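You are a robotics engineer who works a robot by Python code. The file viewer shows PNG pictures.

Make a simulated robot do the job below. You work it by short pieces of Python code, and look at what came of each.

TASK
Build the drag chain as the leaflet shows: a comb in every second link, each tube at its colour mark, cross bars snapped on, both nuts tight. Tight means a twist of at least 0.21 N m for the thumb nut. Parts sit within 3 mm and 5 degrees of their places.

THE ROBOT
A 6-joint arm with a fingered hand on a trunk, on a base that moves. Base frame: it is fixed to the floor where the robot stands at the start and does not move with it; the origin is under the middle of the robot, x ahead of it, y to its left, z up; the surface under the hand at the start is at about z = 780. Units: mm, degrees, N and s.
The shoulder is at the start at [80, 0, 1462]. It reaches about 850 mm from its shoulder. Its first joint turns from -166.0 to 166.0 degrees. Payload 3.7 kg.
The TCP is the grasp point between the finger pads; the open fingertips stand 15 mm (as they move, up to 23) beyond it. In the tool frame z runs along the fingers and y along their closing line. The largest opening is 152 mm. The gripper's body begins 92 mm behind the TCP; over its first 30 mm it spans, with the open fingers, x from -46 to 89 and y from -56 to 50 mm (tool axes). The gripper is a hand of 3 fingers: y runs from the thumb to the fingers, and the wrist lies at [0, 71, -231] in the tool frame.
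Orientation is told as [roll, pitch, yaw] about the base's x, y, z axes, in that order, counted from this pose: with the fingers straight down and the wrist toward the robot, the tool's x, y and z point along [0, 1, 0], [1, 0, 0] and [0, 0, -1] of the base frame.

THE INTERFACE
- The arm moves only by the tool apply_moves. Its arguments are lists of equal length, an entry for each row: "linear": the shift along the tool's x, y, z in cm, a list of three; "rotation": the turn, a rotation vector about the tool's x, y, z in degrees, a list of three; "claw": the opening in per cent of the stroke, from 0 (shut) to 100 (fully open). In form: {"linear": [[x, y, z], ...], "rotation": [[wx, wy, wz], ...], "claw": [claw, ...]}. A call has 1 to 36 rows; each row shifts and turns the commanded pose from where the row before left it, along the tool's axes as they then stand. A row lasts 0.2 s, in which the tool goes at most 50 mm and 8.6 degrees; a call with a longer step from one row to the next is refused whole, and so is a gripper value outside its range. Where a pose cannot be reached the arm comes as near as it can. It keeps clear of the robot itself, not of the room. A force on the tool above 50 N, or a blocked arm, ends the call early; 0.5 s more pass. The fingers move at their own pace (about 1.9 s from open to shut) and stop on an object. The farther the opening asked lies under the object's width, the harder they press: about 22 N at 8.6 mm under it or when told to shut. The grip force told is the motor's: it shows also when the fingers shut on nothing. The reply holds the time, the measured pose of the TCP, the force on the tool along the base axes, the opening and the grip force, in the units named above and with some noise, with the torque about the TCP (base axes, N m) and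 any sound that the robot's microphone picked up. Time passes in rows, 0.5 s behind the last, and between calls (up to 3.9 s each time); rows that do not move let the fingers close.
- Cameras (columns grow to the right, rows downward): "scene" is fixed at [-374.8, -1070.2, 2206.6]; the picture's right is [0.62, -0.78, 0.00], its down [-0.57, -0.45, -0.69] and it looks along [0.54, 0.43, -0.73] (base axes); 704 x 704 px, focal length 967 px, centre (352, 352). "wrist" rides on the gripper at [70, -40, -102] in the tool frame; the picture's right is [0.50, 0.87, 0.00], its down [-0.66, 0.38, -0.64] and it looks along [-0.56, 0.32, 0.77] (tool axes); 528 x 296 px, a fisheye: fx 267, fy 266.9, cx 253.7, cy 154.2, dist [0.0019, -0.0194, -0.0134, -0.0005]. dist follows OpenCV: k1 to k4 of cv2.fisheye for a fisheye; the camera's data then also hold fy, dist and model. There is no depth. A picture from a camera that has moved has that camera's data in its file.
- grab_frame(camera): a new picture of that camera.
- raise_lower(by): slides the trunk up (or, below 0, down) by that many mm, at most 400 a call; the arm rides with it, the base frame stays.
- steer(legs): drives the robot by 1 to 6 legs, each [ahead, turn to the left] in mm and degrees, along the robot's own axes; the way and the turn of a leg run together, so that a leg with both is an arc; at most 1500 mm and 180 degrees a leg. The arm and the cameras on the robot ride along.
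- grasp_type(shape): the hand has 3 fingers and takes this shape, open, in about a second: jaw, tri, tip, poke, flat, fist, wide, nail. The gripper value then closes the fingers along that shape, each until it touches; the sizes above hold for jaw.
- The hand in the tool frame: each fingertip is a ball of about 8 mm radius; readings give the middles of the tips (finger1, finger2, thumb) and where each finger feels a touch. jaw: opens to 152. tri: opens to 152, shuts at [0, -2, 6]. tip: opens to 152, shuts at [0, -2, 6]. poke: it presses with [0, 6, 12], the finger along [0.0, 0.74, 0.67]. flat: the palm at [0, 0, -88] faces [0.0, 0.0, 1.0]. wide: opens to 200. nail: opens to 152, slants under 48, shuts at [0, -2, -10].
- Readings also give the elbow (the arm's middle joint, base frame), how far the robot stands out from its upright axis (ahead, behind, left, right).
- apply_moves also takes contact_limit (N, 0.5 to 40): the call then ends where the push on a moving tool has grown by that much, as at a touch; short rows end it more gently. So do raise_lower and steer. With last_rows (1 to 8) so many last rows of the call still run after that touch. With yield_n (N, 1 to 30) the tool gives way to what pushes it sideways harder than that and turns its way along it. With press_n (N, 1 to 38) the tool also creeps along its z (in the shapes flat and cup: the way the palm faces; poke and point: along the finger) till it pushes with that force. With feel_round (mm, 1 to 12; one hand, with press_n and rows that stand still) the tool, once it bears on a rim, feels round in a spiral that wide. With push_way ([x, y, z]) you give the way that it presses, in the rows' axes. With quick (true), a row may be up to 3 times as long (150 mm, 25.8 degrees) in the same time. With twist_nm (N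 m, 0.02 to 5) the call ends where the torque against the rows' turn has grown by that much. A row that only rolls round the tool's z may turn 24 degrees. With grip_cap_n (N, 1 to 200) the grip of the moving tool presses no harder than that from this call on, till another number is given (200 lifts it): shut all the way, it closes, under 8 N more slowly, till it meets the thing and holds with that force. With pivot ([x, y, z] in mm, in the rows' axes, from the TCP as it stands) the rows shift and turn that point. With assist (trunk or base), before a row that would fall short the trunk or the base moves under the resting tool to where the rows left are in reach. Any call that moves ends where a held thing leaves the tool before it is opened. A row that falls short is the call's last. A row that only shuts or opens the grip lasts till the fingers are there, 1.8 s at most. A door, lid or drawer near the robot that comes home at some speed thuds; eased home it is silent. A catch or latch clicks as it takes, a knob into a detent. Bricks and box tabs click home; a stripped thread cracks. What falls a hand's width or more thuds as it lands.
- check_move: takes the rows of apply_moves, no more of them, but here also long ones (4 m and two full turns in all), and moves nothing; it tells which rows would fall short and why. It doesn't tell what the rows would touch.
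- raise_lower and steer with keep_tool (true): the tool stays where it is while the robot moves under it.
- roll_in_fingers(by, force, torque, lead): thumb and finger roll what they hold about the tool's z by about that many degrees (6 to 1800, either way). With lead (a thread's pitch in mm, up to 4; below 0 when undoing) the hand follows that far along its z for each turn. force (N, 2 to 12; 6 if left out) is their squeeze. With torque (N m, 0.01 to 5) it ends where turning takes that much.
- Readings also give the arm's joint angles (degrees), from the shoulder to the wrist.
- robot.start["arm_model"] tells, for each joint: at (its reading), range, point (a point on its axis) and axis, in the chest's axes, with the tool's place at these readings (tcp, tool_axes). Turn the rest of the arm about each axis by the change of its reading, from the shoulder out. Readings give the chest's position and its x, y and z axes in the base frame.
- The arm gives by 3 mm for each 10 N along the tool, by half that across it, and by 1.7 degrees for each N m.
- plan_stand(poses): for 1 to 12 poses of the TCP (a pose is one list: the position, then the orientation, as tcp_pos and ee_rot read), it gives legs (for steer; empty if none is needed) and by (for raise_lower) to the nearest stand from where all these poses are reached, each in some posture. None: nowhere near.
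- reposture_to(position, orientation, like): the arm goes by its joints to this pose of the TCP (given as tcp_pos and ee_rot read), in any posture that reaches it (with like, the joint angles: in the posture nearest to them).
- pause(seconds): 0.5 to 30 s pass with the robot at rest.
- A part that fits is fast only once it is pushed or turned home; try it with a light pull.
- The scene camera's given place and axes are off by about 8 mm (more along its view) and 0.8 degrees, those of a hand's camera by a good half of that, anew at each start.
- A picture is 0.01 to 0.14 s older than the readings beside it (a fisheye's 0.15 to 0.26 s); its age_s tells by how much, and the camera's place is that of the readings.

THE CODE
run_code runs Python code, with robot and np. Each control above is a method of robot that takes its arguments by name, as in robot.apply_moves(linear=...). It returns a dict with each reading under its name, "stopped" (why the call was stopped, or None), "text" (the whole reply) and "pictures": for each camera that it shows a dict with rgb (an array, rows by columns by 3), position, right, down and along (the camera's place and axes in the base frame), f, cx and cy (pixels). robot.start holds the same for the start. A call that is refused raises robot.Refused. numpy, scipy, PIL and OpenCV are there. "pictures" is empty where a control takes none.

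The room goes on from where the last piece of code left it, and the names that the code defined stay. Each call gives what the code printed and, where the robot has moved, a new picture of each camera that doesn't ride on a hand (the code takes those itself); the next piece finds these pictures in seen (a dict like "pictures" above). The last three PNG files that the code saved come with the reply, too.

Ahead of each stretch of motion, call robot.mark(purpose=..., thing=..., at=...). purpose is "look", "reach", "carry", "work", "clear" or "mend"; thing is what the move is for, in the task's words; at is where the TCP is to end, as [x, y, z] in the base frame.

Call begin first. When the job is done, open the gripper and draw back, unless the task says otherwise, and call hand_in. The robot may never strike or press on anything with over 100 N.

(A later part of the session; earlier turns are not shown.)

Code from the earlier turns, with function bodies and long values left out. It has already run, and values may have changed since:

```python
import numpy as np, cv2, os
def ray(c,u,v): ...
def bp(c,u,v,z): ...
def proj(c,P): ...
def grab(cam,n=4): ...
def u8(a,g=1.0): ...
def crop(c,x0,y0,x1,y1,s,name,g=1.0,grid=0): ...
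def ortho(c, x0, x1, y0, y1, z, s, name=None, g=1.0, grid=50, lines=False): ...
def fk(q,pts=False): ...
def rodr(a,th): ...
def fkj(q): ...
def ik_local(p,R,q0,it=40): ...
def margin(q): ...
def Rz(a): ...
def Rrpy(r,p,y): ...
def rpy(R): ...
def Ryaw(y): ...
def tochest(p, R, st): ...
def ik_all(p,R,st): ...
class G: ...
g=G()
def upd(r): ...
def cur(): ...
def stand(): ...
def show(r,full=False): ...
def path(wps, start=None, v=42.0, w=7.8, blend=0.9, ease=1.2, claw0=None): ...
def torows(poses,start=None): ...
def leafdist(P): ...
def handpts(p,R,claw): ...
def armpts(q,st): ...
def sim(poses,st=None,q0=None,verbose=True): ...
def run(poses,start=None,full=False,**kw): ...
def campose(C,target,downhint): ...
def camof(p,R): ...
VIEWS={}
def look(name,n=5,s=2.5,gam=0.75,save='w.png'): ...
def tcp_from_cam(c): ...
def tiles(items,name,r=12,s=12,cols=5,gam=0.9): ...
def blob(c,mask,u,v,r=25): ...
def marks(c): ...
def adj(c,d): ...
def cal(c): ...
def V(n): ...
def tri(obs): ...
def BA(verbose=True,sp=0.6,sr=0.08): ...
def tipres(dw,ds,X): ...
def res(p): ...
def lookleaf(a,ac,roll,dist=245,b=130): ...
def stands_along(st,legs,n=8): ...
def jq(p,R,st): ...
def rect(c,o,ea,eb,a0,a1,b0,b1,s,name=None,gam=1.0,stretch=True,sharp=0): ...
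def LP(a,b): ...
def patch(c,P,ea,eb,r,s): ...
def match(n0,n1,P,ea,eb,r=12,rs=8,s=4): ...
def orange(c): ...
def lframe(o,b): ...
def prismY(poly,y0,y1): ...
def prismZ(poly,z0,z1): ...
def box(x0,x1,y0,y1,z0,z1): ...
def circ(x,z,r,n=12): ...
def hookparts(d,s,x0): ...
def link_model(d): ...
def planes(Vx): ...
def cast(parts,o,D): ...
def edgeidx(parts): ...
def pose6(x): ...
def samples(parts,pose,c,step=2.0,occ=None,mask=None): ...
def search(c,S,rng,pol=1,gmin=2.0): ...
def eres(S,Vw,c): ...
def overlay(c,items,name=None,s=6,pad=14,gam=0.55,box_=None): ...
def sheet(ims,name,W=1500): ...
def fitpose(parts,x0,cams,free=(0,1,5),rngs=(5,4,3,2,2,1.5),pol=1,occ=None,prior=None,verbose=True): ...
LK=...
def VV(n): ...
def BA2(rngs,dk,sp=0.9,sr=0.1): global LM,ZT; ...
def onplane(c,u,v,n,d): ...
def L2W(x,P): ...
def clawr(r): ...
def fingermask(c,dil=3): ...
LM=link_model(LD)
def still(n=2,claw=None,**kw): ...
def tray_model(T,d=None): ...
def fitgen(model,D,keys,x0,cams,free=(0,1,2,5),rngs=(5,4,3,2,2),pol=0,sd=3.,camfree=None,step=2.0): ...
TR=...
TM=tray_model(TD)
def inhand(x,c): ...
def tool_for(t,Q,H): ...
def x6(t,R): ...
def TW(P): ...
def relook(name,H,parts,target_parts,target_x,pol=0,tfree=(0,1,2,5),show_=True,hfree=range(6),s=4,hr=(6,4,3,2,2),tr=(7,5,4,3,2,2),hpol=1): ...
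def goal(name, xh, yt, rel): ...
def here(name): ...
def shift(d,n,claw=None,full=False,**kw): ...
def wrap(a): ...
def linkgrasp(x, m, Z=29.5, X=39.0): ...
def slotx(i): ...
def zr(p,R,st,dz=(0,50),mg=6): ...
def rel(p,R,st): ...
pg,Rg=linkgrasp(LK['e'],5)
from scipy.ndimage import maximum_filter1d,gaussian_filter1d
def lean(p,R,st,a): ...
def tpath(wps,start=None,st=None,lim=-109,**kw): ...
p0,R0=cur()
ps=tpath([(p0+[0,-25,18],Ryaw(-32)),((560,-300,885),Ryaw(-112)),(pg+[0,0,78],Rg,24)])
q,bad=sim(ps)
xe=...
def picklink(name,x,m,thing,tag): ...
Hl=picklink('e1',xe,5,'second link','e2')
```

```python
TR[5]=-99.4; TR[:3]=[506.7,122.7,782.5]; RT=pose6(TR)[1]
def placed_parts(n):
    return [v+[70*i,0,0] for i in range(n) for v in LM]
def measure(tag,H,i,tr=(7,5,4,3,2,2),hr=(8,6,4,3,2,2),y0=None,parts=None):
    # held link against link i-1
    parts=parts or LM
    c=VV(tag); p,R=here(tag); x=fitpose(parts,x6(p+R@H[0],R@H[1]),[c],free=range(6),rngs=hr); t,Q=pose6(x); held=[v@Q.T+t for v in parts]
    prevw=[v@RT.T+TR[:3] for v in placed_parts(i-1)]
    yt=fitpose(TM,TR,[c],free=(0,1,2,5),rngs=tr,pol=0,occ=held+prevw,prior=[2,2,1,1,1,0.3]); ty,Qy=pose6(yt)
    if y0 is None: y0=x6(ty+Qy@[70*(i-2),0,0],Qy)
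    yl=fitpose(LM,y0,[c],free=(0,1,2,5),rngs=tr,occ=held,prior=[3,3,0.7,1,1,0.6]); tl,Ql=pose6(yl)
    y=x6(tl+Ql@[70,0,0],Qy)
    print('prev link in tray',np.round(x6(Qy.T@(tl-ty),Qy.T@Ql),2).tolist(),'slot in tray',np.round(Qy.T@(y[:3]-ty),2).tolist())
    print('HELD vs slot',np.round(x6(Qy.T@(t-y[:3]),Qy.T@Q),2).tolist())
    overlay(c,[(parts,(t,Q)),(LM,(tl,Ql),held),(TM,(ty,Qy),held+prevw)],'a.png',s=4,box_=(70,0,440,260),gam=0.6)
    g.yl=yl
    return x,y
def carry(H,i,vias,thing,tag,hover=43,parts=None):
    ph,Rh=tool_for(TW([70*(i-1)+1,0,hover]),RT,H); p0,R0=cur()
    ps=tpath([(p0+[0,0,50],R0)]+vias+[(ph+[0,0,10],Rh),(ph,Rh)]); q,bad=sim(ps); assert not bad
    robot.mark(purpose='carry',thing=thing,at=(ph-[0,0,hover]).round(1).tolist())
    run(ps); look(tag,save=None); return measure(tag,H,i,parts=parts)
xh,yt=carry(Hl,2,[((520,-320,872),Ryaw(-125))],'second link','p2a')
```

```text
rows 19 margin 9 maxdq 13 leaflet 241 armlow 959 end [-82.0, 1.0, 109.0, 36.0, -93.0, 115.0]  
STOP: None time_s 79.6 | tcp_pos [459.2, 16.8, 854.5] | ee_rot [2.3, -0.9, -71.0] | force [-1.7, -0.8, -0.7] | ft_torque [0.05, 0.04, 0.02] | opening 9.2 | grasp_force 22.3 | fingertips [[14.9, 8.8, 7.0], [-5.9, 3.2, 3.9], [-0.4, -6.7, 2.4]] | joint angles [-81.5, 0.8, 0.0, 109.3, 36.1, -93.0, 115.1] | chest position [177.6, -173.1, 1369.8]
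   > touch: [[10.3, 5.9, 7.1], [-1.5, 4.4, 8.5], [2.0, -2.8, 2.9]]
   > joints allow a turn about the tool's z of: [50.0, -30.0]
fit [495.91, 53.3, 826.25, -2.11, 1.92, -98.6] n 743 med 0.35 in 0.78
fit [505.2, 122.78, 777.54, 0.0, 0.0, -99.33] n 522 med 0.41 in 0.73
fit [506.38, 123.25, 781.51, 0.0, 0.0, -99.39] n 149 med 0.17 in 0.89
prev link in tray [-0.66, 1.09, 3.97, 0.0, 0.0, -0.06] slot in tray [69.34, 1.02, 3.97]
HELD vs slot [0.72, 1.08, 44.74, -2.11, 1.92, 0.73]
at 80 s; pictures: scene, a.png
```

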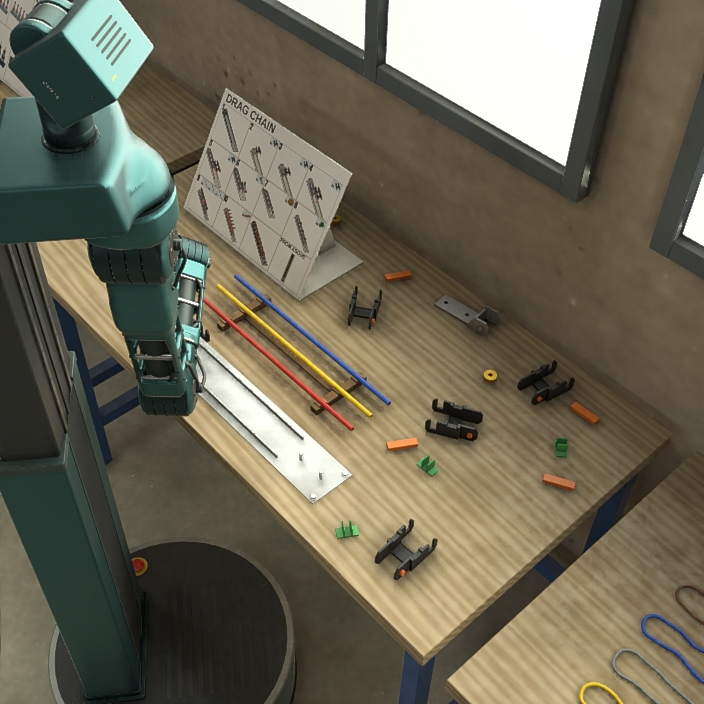

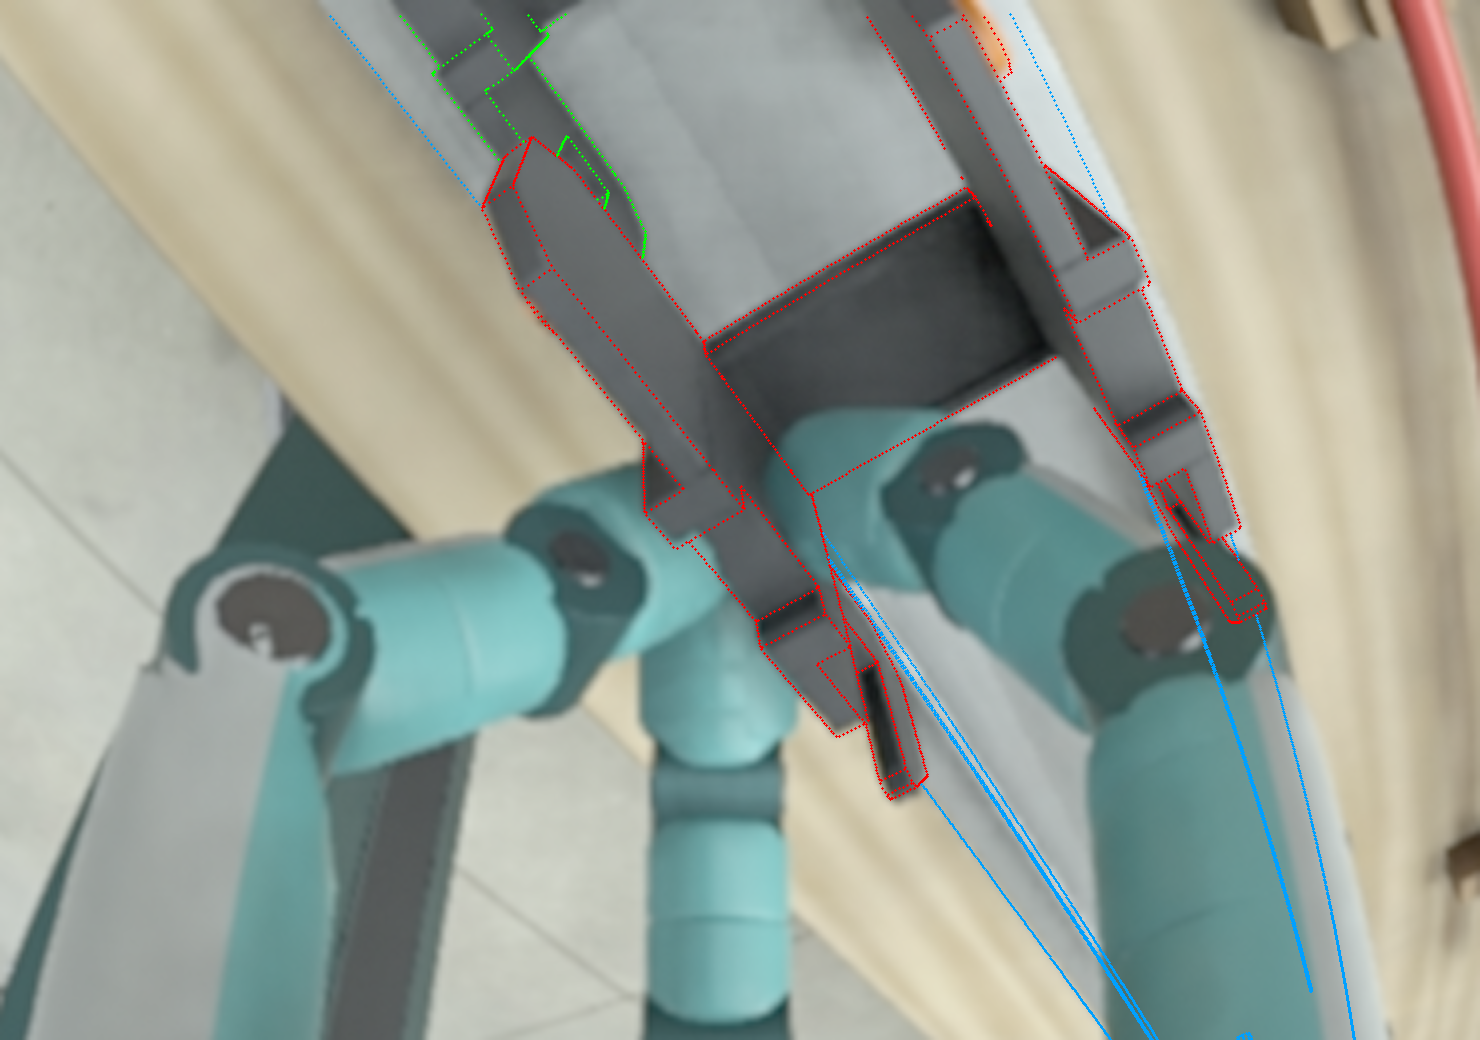

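```python
def measure(tag,H,i,tr=(6,4,3,2,2),hr=(8,6,4,3,2,2),parts=None,y0=None,hfree=range(6)):
    parts=parts or LM
    c=VV(tag); p,R=here(tag); x=fitpose(parts,x6(p+R@H[0],R@H[1]),[c],free=hfree,rngs=hr); t,Q=pose6(x); held=[v@Q.T+t for v in parts]
    if y0 is None: y0=slotx(i-1)
    yl=fitpose(LM,y0,[c],free=(0,1,2,5),rngs=tr,occ=held,prior=[3,3,0.8,1,1,0.3]); tl,Ql=pose6(yl)
    y=x6(tl+Ql@[70,0,0],RT)
    print('prev link vs nominal',np.round(RT.T@(tl-slotx(i-1)[:3]),2).tolist())
    g.rel=x6(RT.T@(t-y[:3]),RT.T@Q); print('HELD vs slot',np.round(g.rel,2).tolist())
    overlay(c,[(parts,(t,Q)),(LM,(tl,Ql),held)],'a.png',s=3.5,box_=(70,0,440,260),gam=0.6)
    g.yl=yl
    return x,y
def lower(tag,xh,yt,rels,thing,cl=3,v=4.5):
    s0=here(tag); ps=path([goal(tag,xh,yt,r) for r in rels],start=s0,v=v,w=1.2,blend=0.5); q,bad=sim(ps); assert not bad
    robot.mark(purpose='carry',thing=thing,at=goal(tag,xh,yt,[0,0,0])[0].round(1).tolist())
    return run(ps,start=s0,contact_limit=cl)
lower('p2a',xh,yt,[[0,0,39],[0,0,27]],'second link'); look('p2b',save=None)
xh,yt=measure('p2b',inhand(xh,VIEWS['p2a']),2)
```

```text
rows 7 margin 22 maxdq 1 leaflet 277 armlow 961 end [-84.0, 0.0, 107.0, 32.0, -89.0, 115.0]  
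STOP: stopped in row 7: the force on the tool changed by as much as was asked; the commanded pose now lies on the row's line, as far along as the tool got time_s 81.7 | tcp_pos [457.2, 21.0, 842.8] | ee_rot [3.5, -3.1, -71.8] | force [0.0, -0.4, 1.8] | ft_torque [0.06, -0.05, 0.0] | opening 9.2 | grasp_force 22.1 | fingertips [[14.9, 8.8, 7.0], [-5.9, 3.2, 3.9], [-0.4, -6.7, 2.4]] | joint angles [-84.2, 0.1, 0.0, 107.7, 32.6, -89.4, 115.5] | chest position [177.5, -173.1, 1369.8]
   > touch: [[9.8, 6.1, 7.5], [-2.6, 3.9, 4.8], [2.7, -2.7, 3.0]]
   > joints allow a turn about the tool's z of: [50.0, -40.0]
   > stopped in row 7: the force on the tool changed by as much as was asked; the commanded pose now lies on the row's line, as far along as the tool got
fit [497.06, 55.67, 817.52, 3.33, 4.48, -100.29] n 671 med 0.38 in 0.71
fit [505.89, 123.69, 781.97, 0.0, 0.0, -99.5] n 159 med 0.19 in 0.89
prev link vs nominal [-0.84, -0.96, -0.53]
HELD vs slot [-1.46, 2.53, 35.55, 3.33, 4.48, -0.89]
at 82 s; pictures: scene, a.png
```

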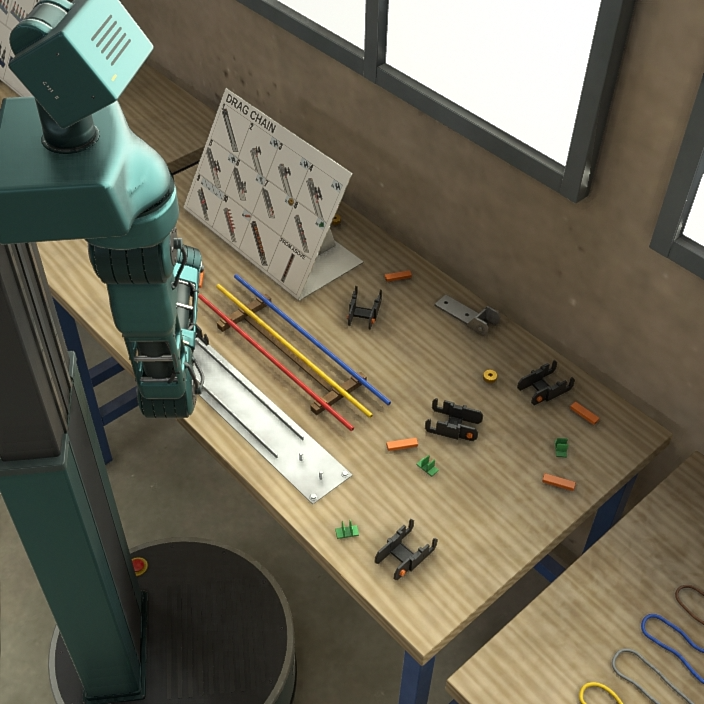

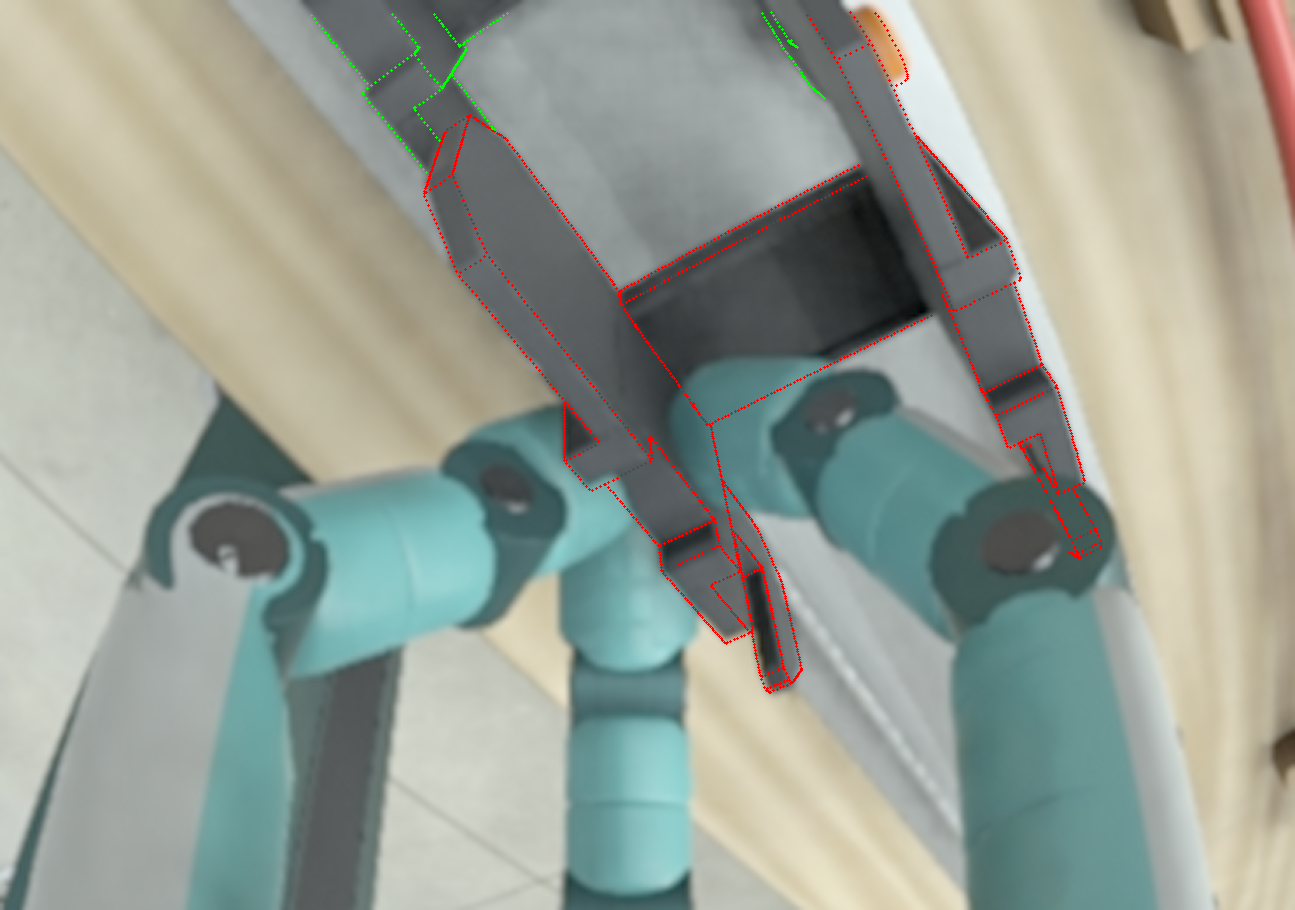

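```python
p,R=here('p2b'); print('tool',p,rpy(R))
s0=here('p2b'); ps=path([goal('p2b',xh,yt,[-0.5,1.2,38.5,2,3,-0.5]),goal('p2b',xh,yt,[0,0,38,0.5,1,0])],start=s0,v=3,w=1.2,blend=0.5)
robot.mark(purpose='mend',thing='second link, centre it',at=ps[-1][0].round(1).tolist())
run(ps+[ps[-1]],start=s0); look('p2c',save=None)
xh,yt=measure('p2c',inhand(xh,VIEWS['p2b']),2)
```

```text
tool [457.8  21.5 841. ] [  3.7  -3.2 -71.8]
STOP: None time_s 83.2 | tcp_pos [456.6, 20.6, 846.3] | ee_rot [-0.7, -4.9, -70.5] | force [0.3, -0.8, -0.2] | ft_torque [0.01, 0.04, -0.04] | opening 9.1 | grasp_force 22.4 | fingertips [[14.9, 8.8, 7.0], [-5.9, 3.2, 3.9], [-0.4, -6.7, 2.4]] | joint angles [-84.1, 3.4, 0.0, 105.3, 33.0, -94.7, 117.7] | chest position [178.0, -173.1, 1369.9]
   > touch: [[10.2, 6.9, 7.5], [-1.8, 4.4, 7.1], [3.1, -3.2, 2.6]]
   > joints allow a turn about the tool's z of: [50.0, -30.0]
fit [493.54, 51.81, 816.08, -1.68, -1.37, -99.26] n 668 med 0.34 in 0.75
fit [505.84, 121.61, 782.51, 0.0, 0.0, -99.46] n 145 med 0.18 in 0.92
prev link vs nominal [1.22, -0.67, 0.01]
HELD vs slot [0.87, -0.65, 33.56, -1.68, -1.37, 0.14]
at 83 s; pictures: scene, a.png
```

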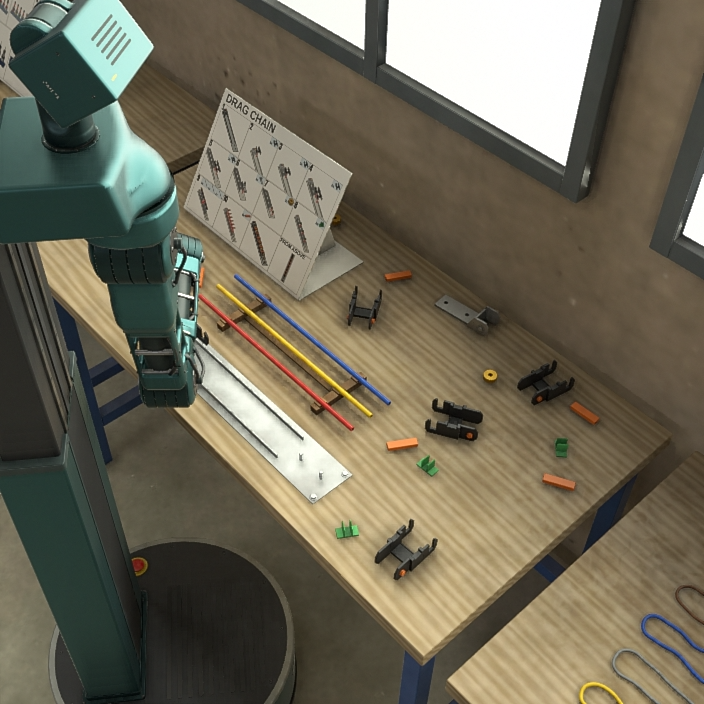

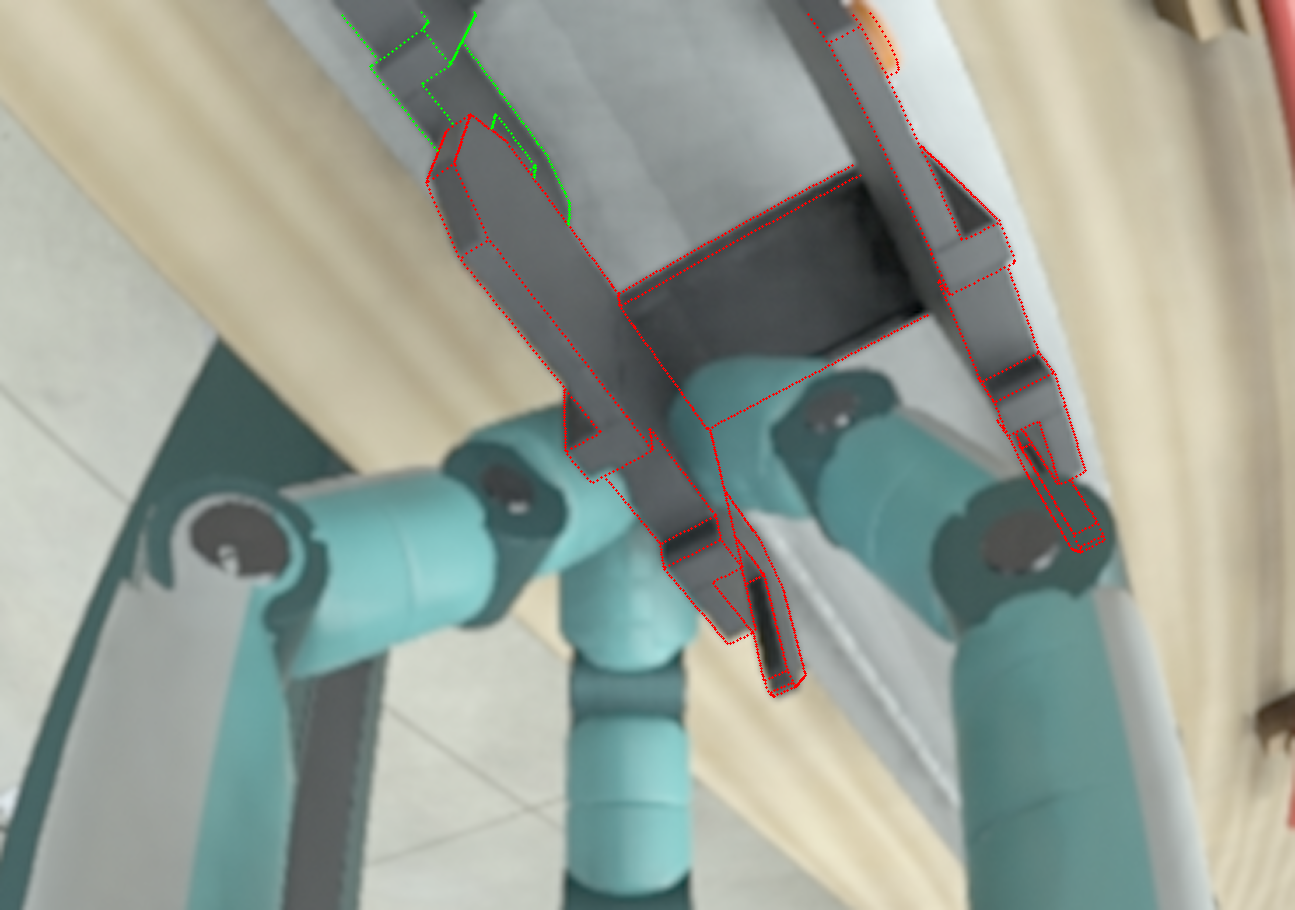

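```python
lower('p2c',xh,yt,[[0,0,29],[0,0,-2.5]],'second link',cl=4); look('p2d',save=None)
xh,yt=measure('p2d',inhand(xh,VIEWS['p2c']),2)
```

```text
rows 11 margin 21 maxdq 1 leaflet 268 armlow 961 end [-84.0, 1.0, 100.0, 33.0, -86.0, 112.0]  
STOP: stopped in row 9: the force on the tool changed by as much as was asked; the commanded pose now lies on the row's line, as far along as the tool got time_s 85.6 | tcp_pos [455.8, 19.3, 822.4] | ee_rot [1.1, -4.8, -70.8] | force [1.2, 0.4, -0.2] | ft_torque [0.06, -0.02, -0.01] | opening 9.2 | grasp_force 20.8 | fingertips [[14.9, 8.8, 7.0], [-5.9, 3.2, 3.9], [-0.4, -6.7, 2.4]] | joint angles [-84.4, 1.5, 0.0, 102.1, 32.3, -88.7, 114.2] | chest position [177.9, -173.1, 1369.9]
   > touch: [[10.0, 5.9, 6.9], [-1.6, 2.8, 7.5], [1.5, -3.6, 3.3]]
   > joints allow a turn about the tool's z of: [50.0, -40.0]
   > stopped in row 9: the force on the tool changed by as much as was asked; the commanded pose now lies on the row's line, as far along as the tool got
fit [492.77, 52.77, 793.3, -1.24, 0.28, -98.62] n 751 med 0.31 in 0.77
fit [504.68, 121.91, 782.35, 0.0, 0.0, -99.48] n 194 med 0.35 in 0.81
prev link vs nominal [1.11, -1.87, -0.15]
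HELD vs slot [0.16, -0.37, 10.94, -1.24, 0.28, 0.78]
at 86 s; pictures: scene, a.png
```

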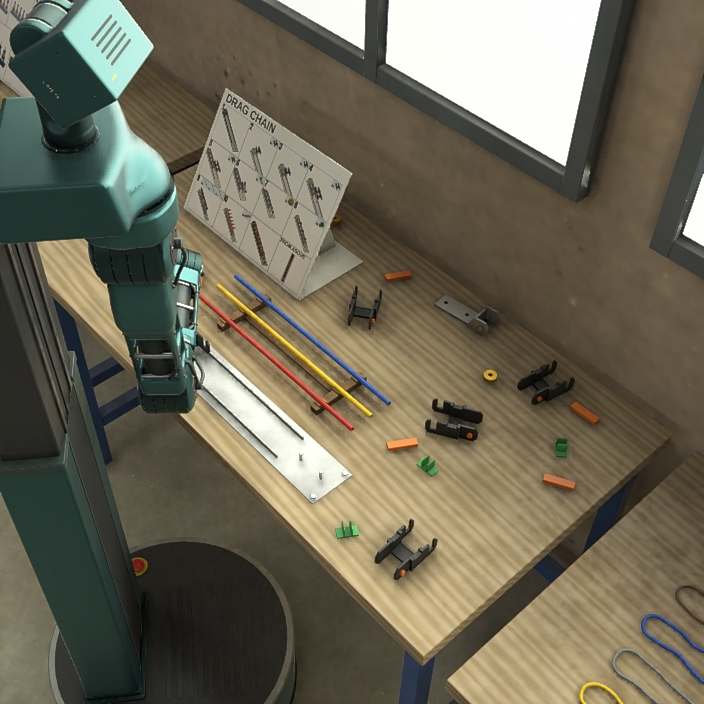

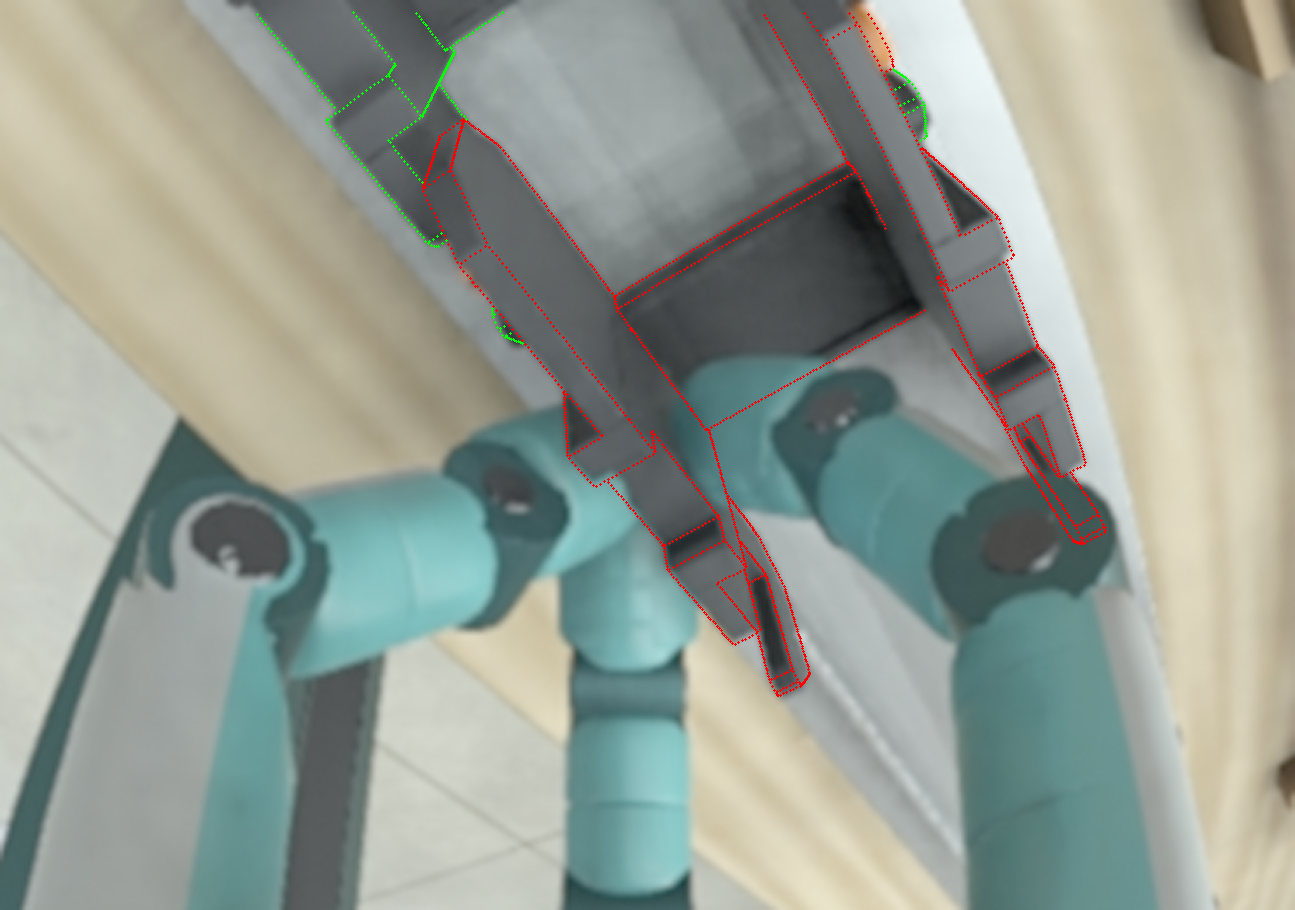

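```python
lower('p2d',xh,yt,[[0,0.3,8.5,-0.6,0,0.3],[0,0.4,-3,-0.6,0,0.3]],'second link',cl=6,v=3); look('p2e',save=None)
xh,yt=measure('p2e',inhand(xh,VIEWS['p2d']),2)
```

```text
rows 6 margin 27 maxdq 1 leaflet 269 armlow 961 end [-85.0, 1.0, 100.0, 32.0, -86.0, 113.0]  
STOP: stopped in row 3: the force on the tool changed by as much as was asked; the commanded pose now lies on the row's line, as far along as the tool got time_s 86.8 | tcp_pos [455.1, 21.4, 821.1] | ee_rot [1.8, -5.0, -71.4] | force [0.8, -0.8, 1.1] | ft_torque [0.02, -0.01, -0.02] | opening 9.1 | grasp_force 22.1 | fingertips [[14.9, 8.8, 7.0], [-5.9, 3.2, 3.9], [0.1, -5.6, 3.5]] | joint angles [-85.0, 1.2, 0.0, 102.5, 31.5, -87.7, 114.7] | chest position [177.7, -173.4, 1369.8]
   > touch: [[10.0, 5.3, 7.3], [-1.3, 3.1, 6.8], [1.1, -2.6, 3.0]]
   > joints allow a turn about the tool's z of: [50.0, -40.0]
   > stopped in row 3: the force on the tool changed by as much as was asked; the commanded pose now lies on the row's line, as far along as the tool got
fit [493.31, 55.36, 794.2, -0.98, 0.4, -99.0] n 766 med 0.35 in 0.77
fit [505.24, 124.27, 782.97, 0.0, 0.0, -99.51] n 193 med 0.37 in 0.79
prev link vs nominal [-1.31, -1.69, 0.47]
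HELD vs slot [-0.06, -0.39, 11.23, -0.98, 0.4, 0.4]
at 87 s; pictures: scene, a.png
```

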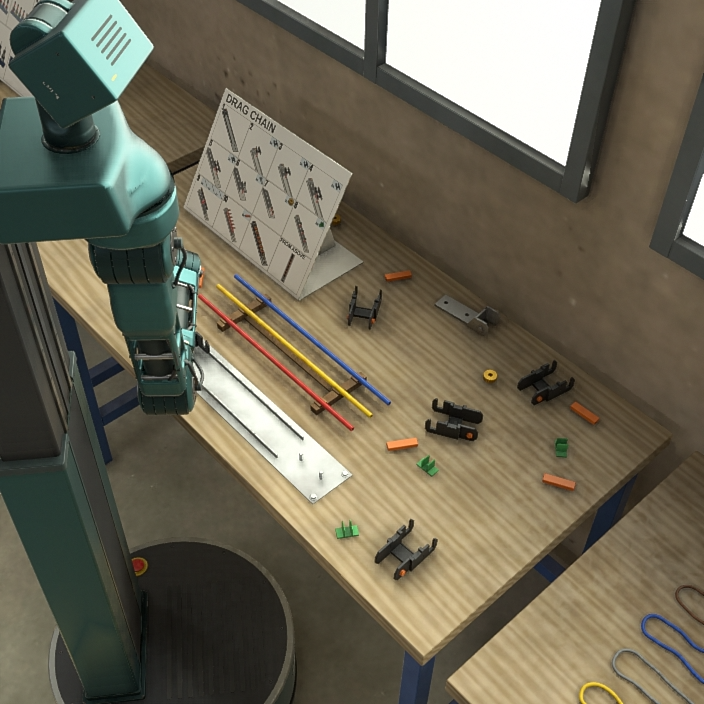

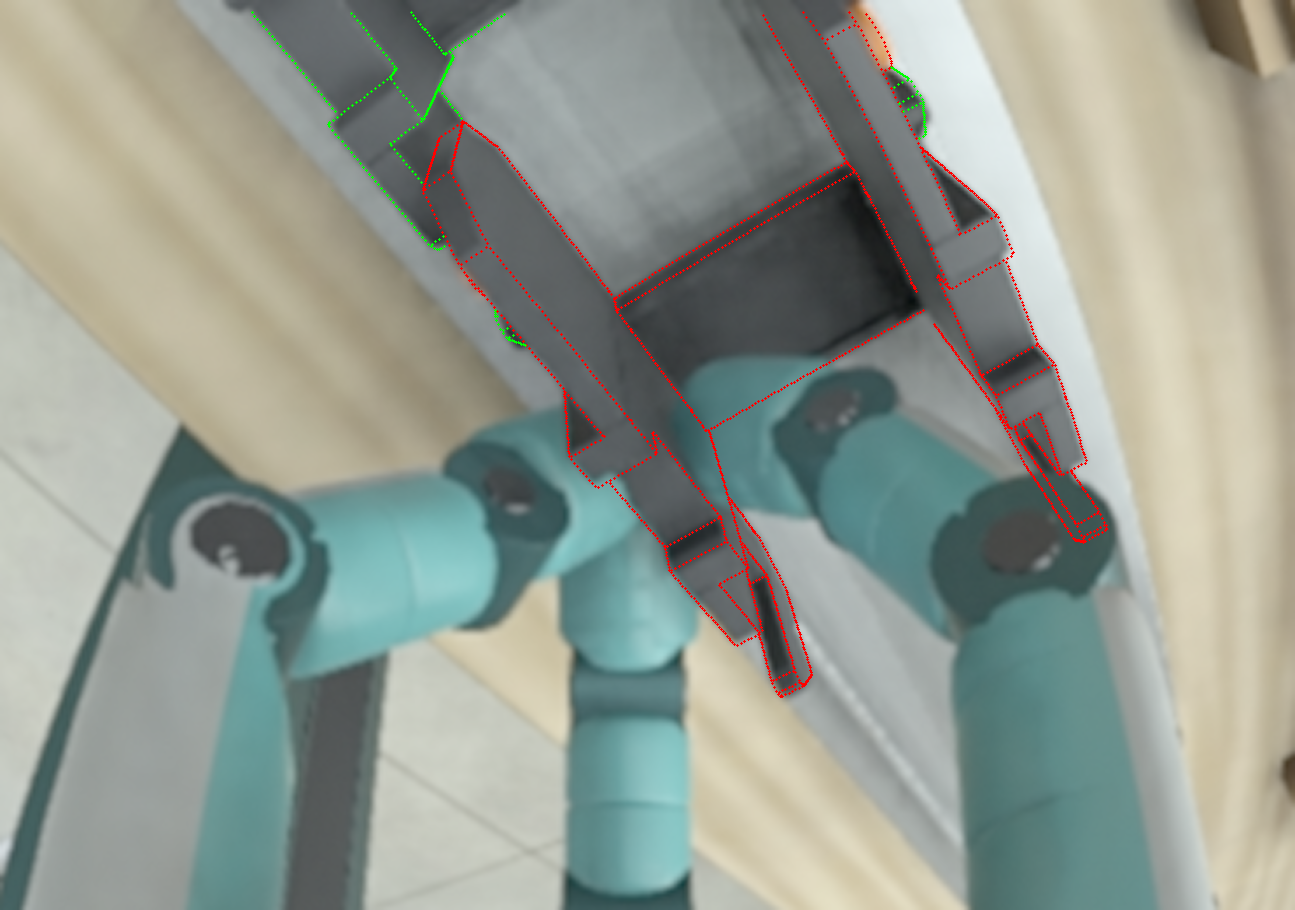

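```python
lower('p2e',xh,yt,[[0,0.9,12.5,-0.6,0,0.2],[0,1.0,9,-0.6,0,0.2],[0,1.0,-3,-0.6,0,0.2]],'second link',cl=6,v=2.5); look('p2f',save=None)
xh,yt=measure('p2f',inhand(xh,VIEWS['p2e']),2)
```

```text
rows 9 margin 27 maxdq 0 leaflet 269 armlow 961 end [-85.0, 1.0, 100.0, 31.0, -85.0, 114.0]  
STOP: stopped in row 9: the force on the tool changed by as much as was asked; the commanded pose now lies on the row's line, as far along as the tool got time_s 89.2 | tcp_pos [456.5, 21.4, 808.9] | ee_rot [2.1, -5.2, -71.4] | force [0.1, -0.1, 0.2] | ft_torque [0.0, -0.01, 0.02] | opening 9.0 | grasp_force 21.9 | fingertips [[14.9, 8.8, 7.0], [-5.9, 3.2, 3.9], [0.8, -7.4, 3.2]] | joint angles [-85.2, 1.2, 0.0, 100.2, 31.1, -85.6, 113.6] | chest position [177.7, -173.2, 1369.9]
   > touch: [[10.5, 6.2, 6.8], [-2.1, 3.0, 7.1], [1.6, -3.6, 2.3]]
   > joints allow a turn about the tool's z of: [50.0, -50.0]
   > stopped in row 9: the force on the tool changed by as much as was asked; the commanded pose now lies on the row's line, as far along as the tool got
fit [495.51, 53.32, 782.83, -0.11, 0.76, -99.09] n 734 med 0.33 in 0.71
fit [505.59, 122.14, 782.01, 0.0, 0.0, -98.93] n 339 med 0.43 in 0.73
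prev link vs nominal [0.73, -1.0, -0.49]
HELD vs slot [-0.46, 0.71, 0.82, -0.11, 0.76, 0.31]
at 89 s; pictures: scene, a.png
```

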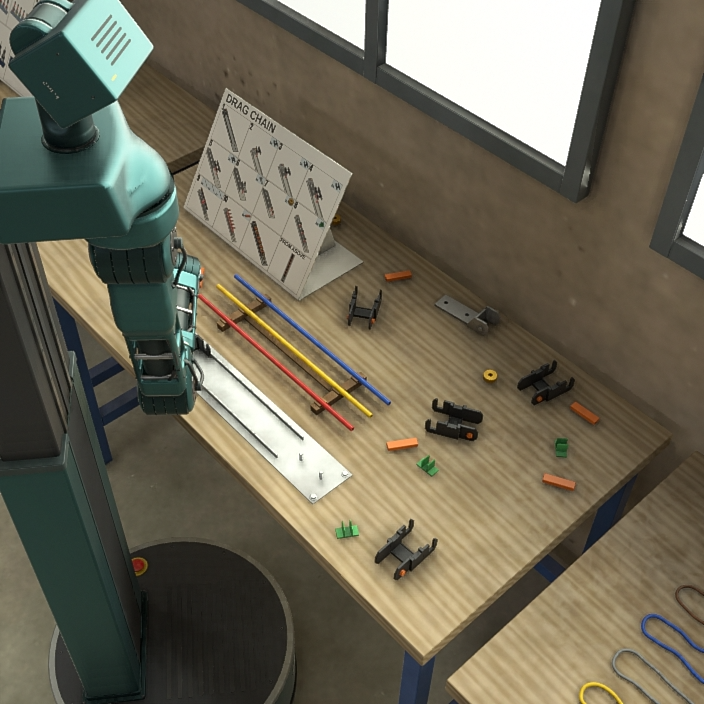

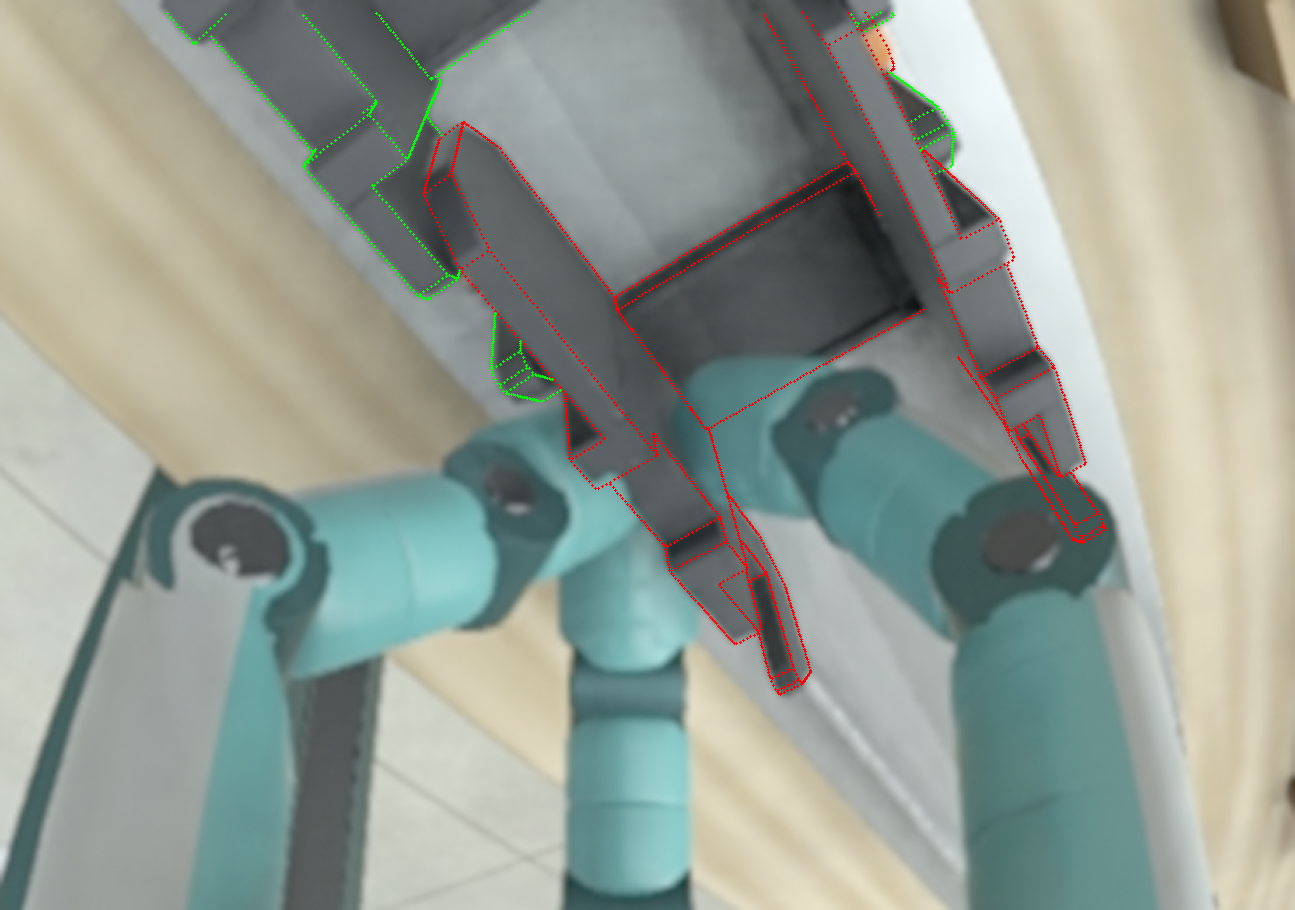

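```python
def release(i,thing,tag,up=38):
    p0,R0=cur(); robot.mark(purpose='clear',thing=thing,at=(p0+[0,0,up]).round(1).tolist())
    show(still(1,23)); p0,R0=cur()
    run(path([(p0+[0,0,up],R0)],v=20)); look(tag,save=None); c=VV(tag)
    x=fitpose(LM,slotx(i),[c],free=range(6),rngs=(7,5,4,3,2,2),prior=[3,3,3,2,2,2]); t,Q=pose6(x)
    print('link',i,'vs nominal',np.round(x6(RT.T@(t-slotx(i)[:3]),RT.T@Q),2).tolist())
    overlay(c,[(LM,(t,Q)),(TM,x and pose6(TR) if False else pose6(TR),[v@RT.T+TR[:3] for v in placed_parts(i)])],'a.png',s=3.5,box_=(70,0,440,260),gam=0.6)
    return x
x=release(2,'second link','p2z')
crop(VIEWS['p2f'],290,130,380,296,8,'b.png',g=1.3,grid=20)
```

```text
STOP: None time_s 90.3 | tcp_pos [456.4, 21.3, 808.6] | ee_rot [2.1, -5.4, -71.5] | force [-0.3, 0.7, 0.7] | ft_torque [-0.05, -0.01, 0.0] | opening 36.3 | grasp_force 0.0 | fingertips [[23.1, 12.6, 6.9], [-22.4, 13.8, 5.6], [-0.4, -25.9, 6.8]] | joint angles [-85.2, 1.2, 0.0, 100.1, 31.1, -85.7, 113.6] | chest position [177.7, -173.2, 1369.9]
   > mean force: [0.1, -0.22, 0.12]
   > joints allow a turn about the tool's z of: [50.0, -50.0]
STOP: None time_s 91.5 | tcp_pos [458.3, 19.9, 849.9] | ee_rot [2.2, -5.3, -71.4] | force [-0.1, 0.4, -0.5] | ft_torque [0.02, -0.02, -0.02] | opening 35.6 | grasp_force 0.2 | fingertips [[23.1, 12.6, 6.9], [-21.7, 12.7, 6.2], [-0.4, -25.9, 6.8]] | joint angles [-85.2, 2.1, 0.0, 107.5, 31.0, -92.7, 117.8] | chest position [177.7, -173.1, 1369.9]
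   > joints allow a turn about the tool's z of: [50.0, -30.0]
fit [495.44, 54.22, 782.69, -0.28, 0.25, -98.93] n 690 med 0.30 in 0.74
link 2 vs nominal [-0.6, 0.08, 0.19, -0.28, 0.25, 0.47]
at 92 s; pictures: scene, a.png, b.png
```

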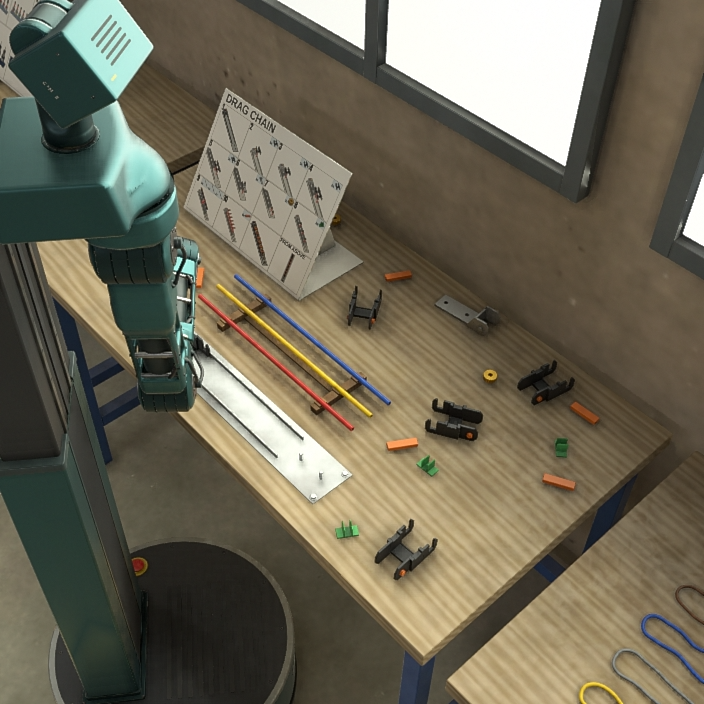

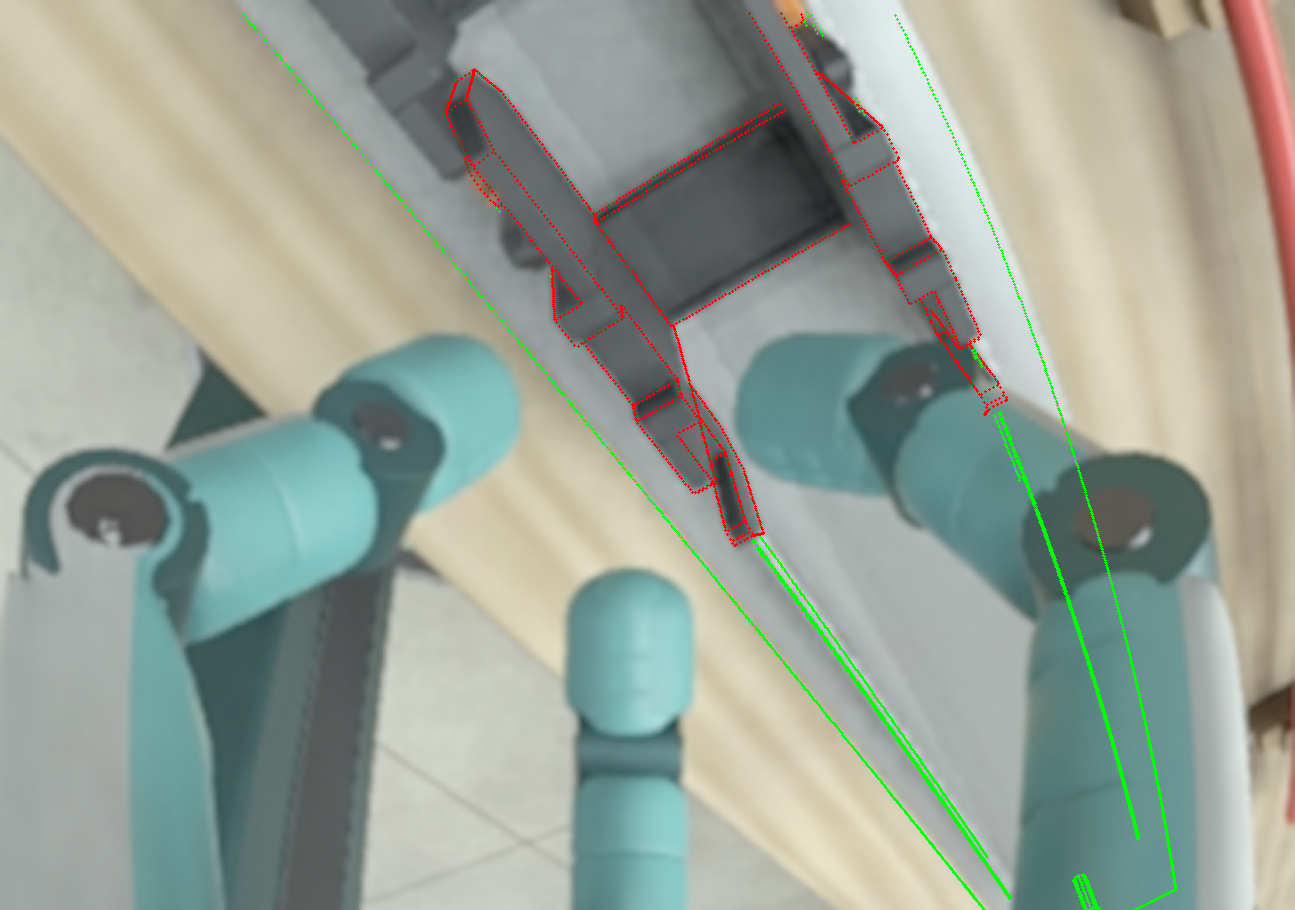

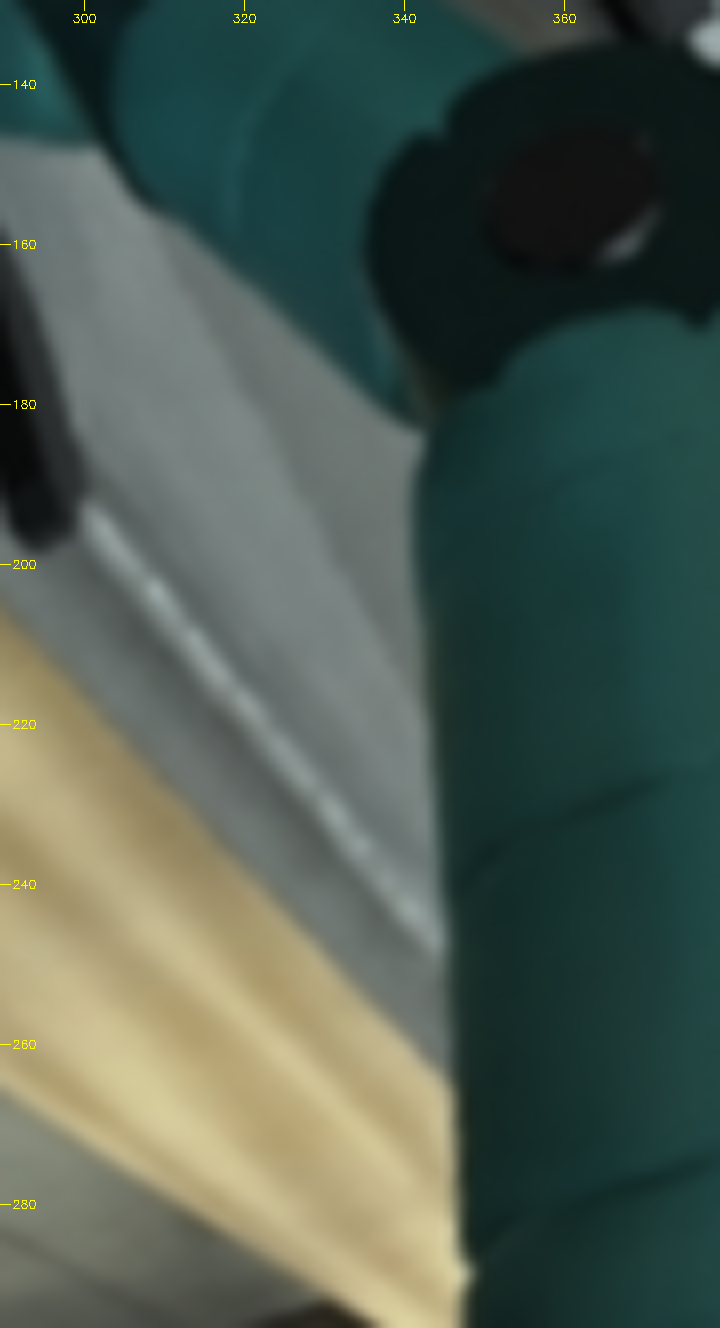

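```python
def SH(st=None):
    st=st or stand(); return np.array(st[:2])+80*Rz(st[2])[:2,0]
def arc(p0,R0,p1,R1,z,bulge=0,n=4,st=None,ybias=0):
    # vias on a polar path round the shoulder, hand yaw kept continuous inside the wrist's range
    sh=SH(st); st=st or stand(); a=p0[:2]-sh; b=p1[:2]-sh
    b0,b1=np.degrees(np.arctan2(a[1],a[0])),np.degrees(np.arctan2(b[1],b[0])); r0,r1=np.linalg.norm(a),np.linalg.norm(b)
    def yaw(R): return np.degrees(np.arctan2(R[1,1],R[0,1]))
    y0=b0+wrap(yaw(R0)-b0); y1=b1+wrap(yaw(R1)-b1); out=[]
    for t in np.arange(1,n+1)/(n+1):
        bb=np.radians(b0+(b1-b0)*t); r=r0+(r1-r0)*t+bulge*np.sin(np.pi*t); ty=t+ybias*np.sin(np.pi*t)/np.pi
        out.append((np.r_[sh+r*np.array([np.cos(bb),np.sin(bb)]),z],Ryaw(y0+(y1-y0)*ty)))
    return out
pg,Rg=linkgrasp(LK['f'],5); p0,R0=cur(); print(pg,rpy(Rg))
for bulge in [0,60,110]:
    ps=tpath(arc(p0,R0,pg,Rg,868,bulge)+[(pg+[0,0,52],Rg,24)]); q,bad=sim(ps); print(min((handpts(*p)[0][:,2]-handpts(*p)[1]).min() for p in ps))
```

```text
[ 389.  -639.2  807.5] [ 0.   0.  23.9]
lean max 42
rows 21 margin -3 maxdq 13 leaflet 177 armlow 959 end [16.0, 25.0, 76.0, -41.0, -102.0, -93.0] BAD [(5, [-45.0, 2.0, 110.0, 34.0, -115.0, 49.0]), (6, [-41.0, 1.0, 110.0, 28.0, -115.0, 38.0]), (12, [-20.0, 5.0, 107.0, -12.0, -115.0, -16.0]), (13, [-16.0, 8.0, 104.0, -19.0, -118.0, -26.0])]
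835.3581904338977
lean max 40
rows 23 margin 1 maxdq 12 leaflet 141 armlow 962 end [16.0, 25.0, 76.0, -41.0, -102.0, -93.0]  
835.0287350650036
lean max 34
rows 27 margin -7 maxdq 25 leaflet 110 armlow 963 end [16.0, 25.0, 76.0, -41.0, -102.0, -93.0] BAD [(11, [-32.0, 29.0, 74.0, 11.0, -119.0, 15.0]), (12, [-31.0, 35.0, 61.0, 8.0, -122.0, 11.0]), (13, [-29.0, 45.0, 43.0, 4.0, -120.0, 6.0]), (14, 'far')]
834.6684919687909
at 92 s; pictures: none, as the robot has not moved
```

```python
def lowpt(ps): return min((handpts(*p)[0][:,2]-handpts(*p)[1]).min() for p in ps)
st=stand(); st2=st[:3]+(1445,); s0=(p0+[0,0,75],R0)
for bulge in [0,40]:
    ps=tpath(arc(p0,R0,pg,Rg,865,bulge)+[(pg+[0,0,52],Rg,24)],start=s0,st=st2,lim=-107); q,bad=sim(ps,st=st2); print(lowpt(ps))
print(jq(pg,Rg,st2))
```

```text
lean max 29
rows 21 margin 8 maxdq 15 leaflet 176 armlow 1037 end [16.0, 27.0, 57.0, -40.0, -89.0, -81.0]  
838.4156215602948
lean max 27
rows 23 margin 2 maxdq 14 leaflet 150 armlow 1038 end [16.0, 27.0, 57.0, -40.0, -89.0, -81.0]  
839.4153987960448
([16, 33, 32, -41, -75, -70], 30)
at 92 s; pictures: none, as the robot has not moved
```

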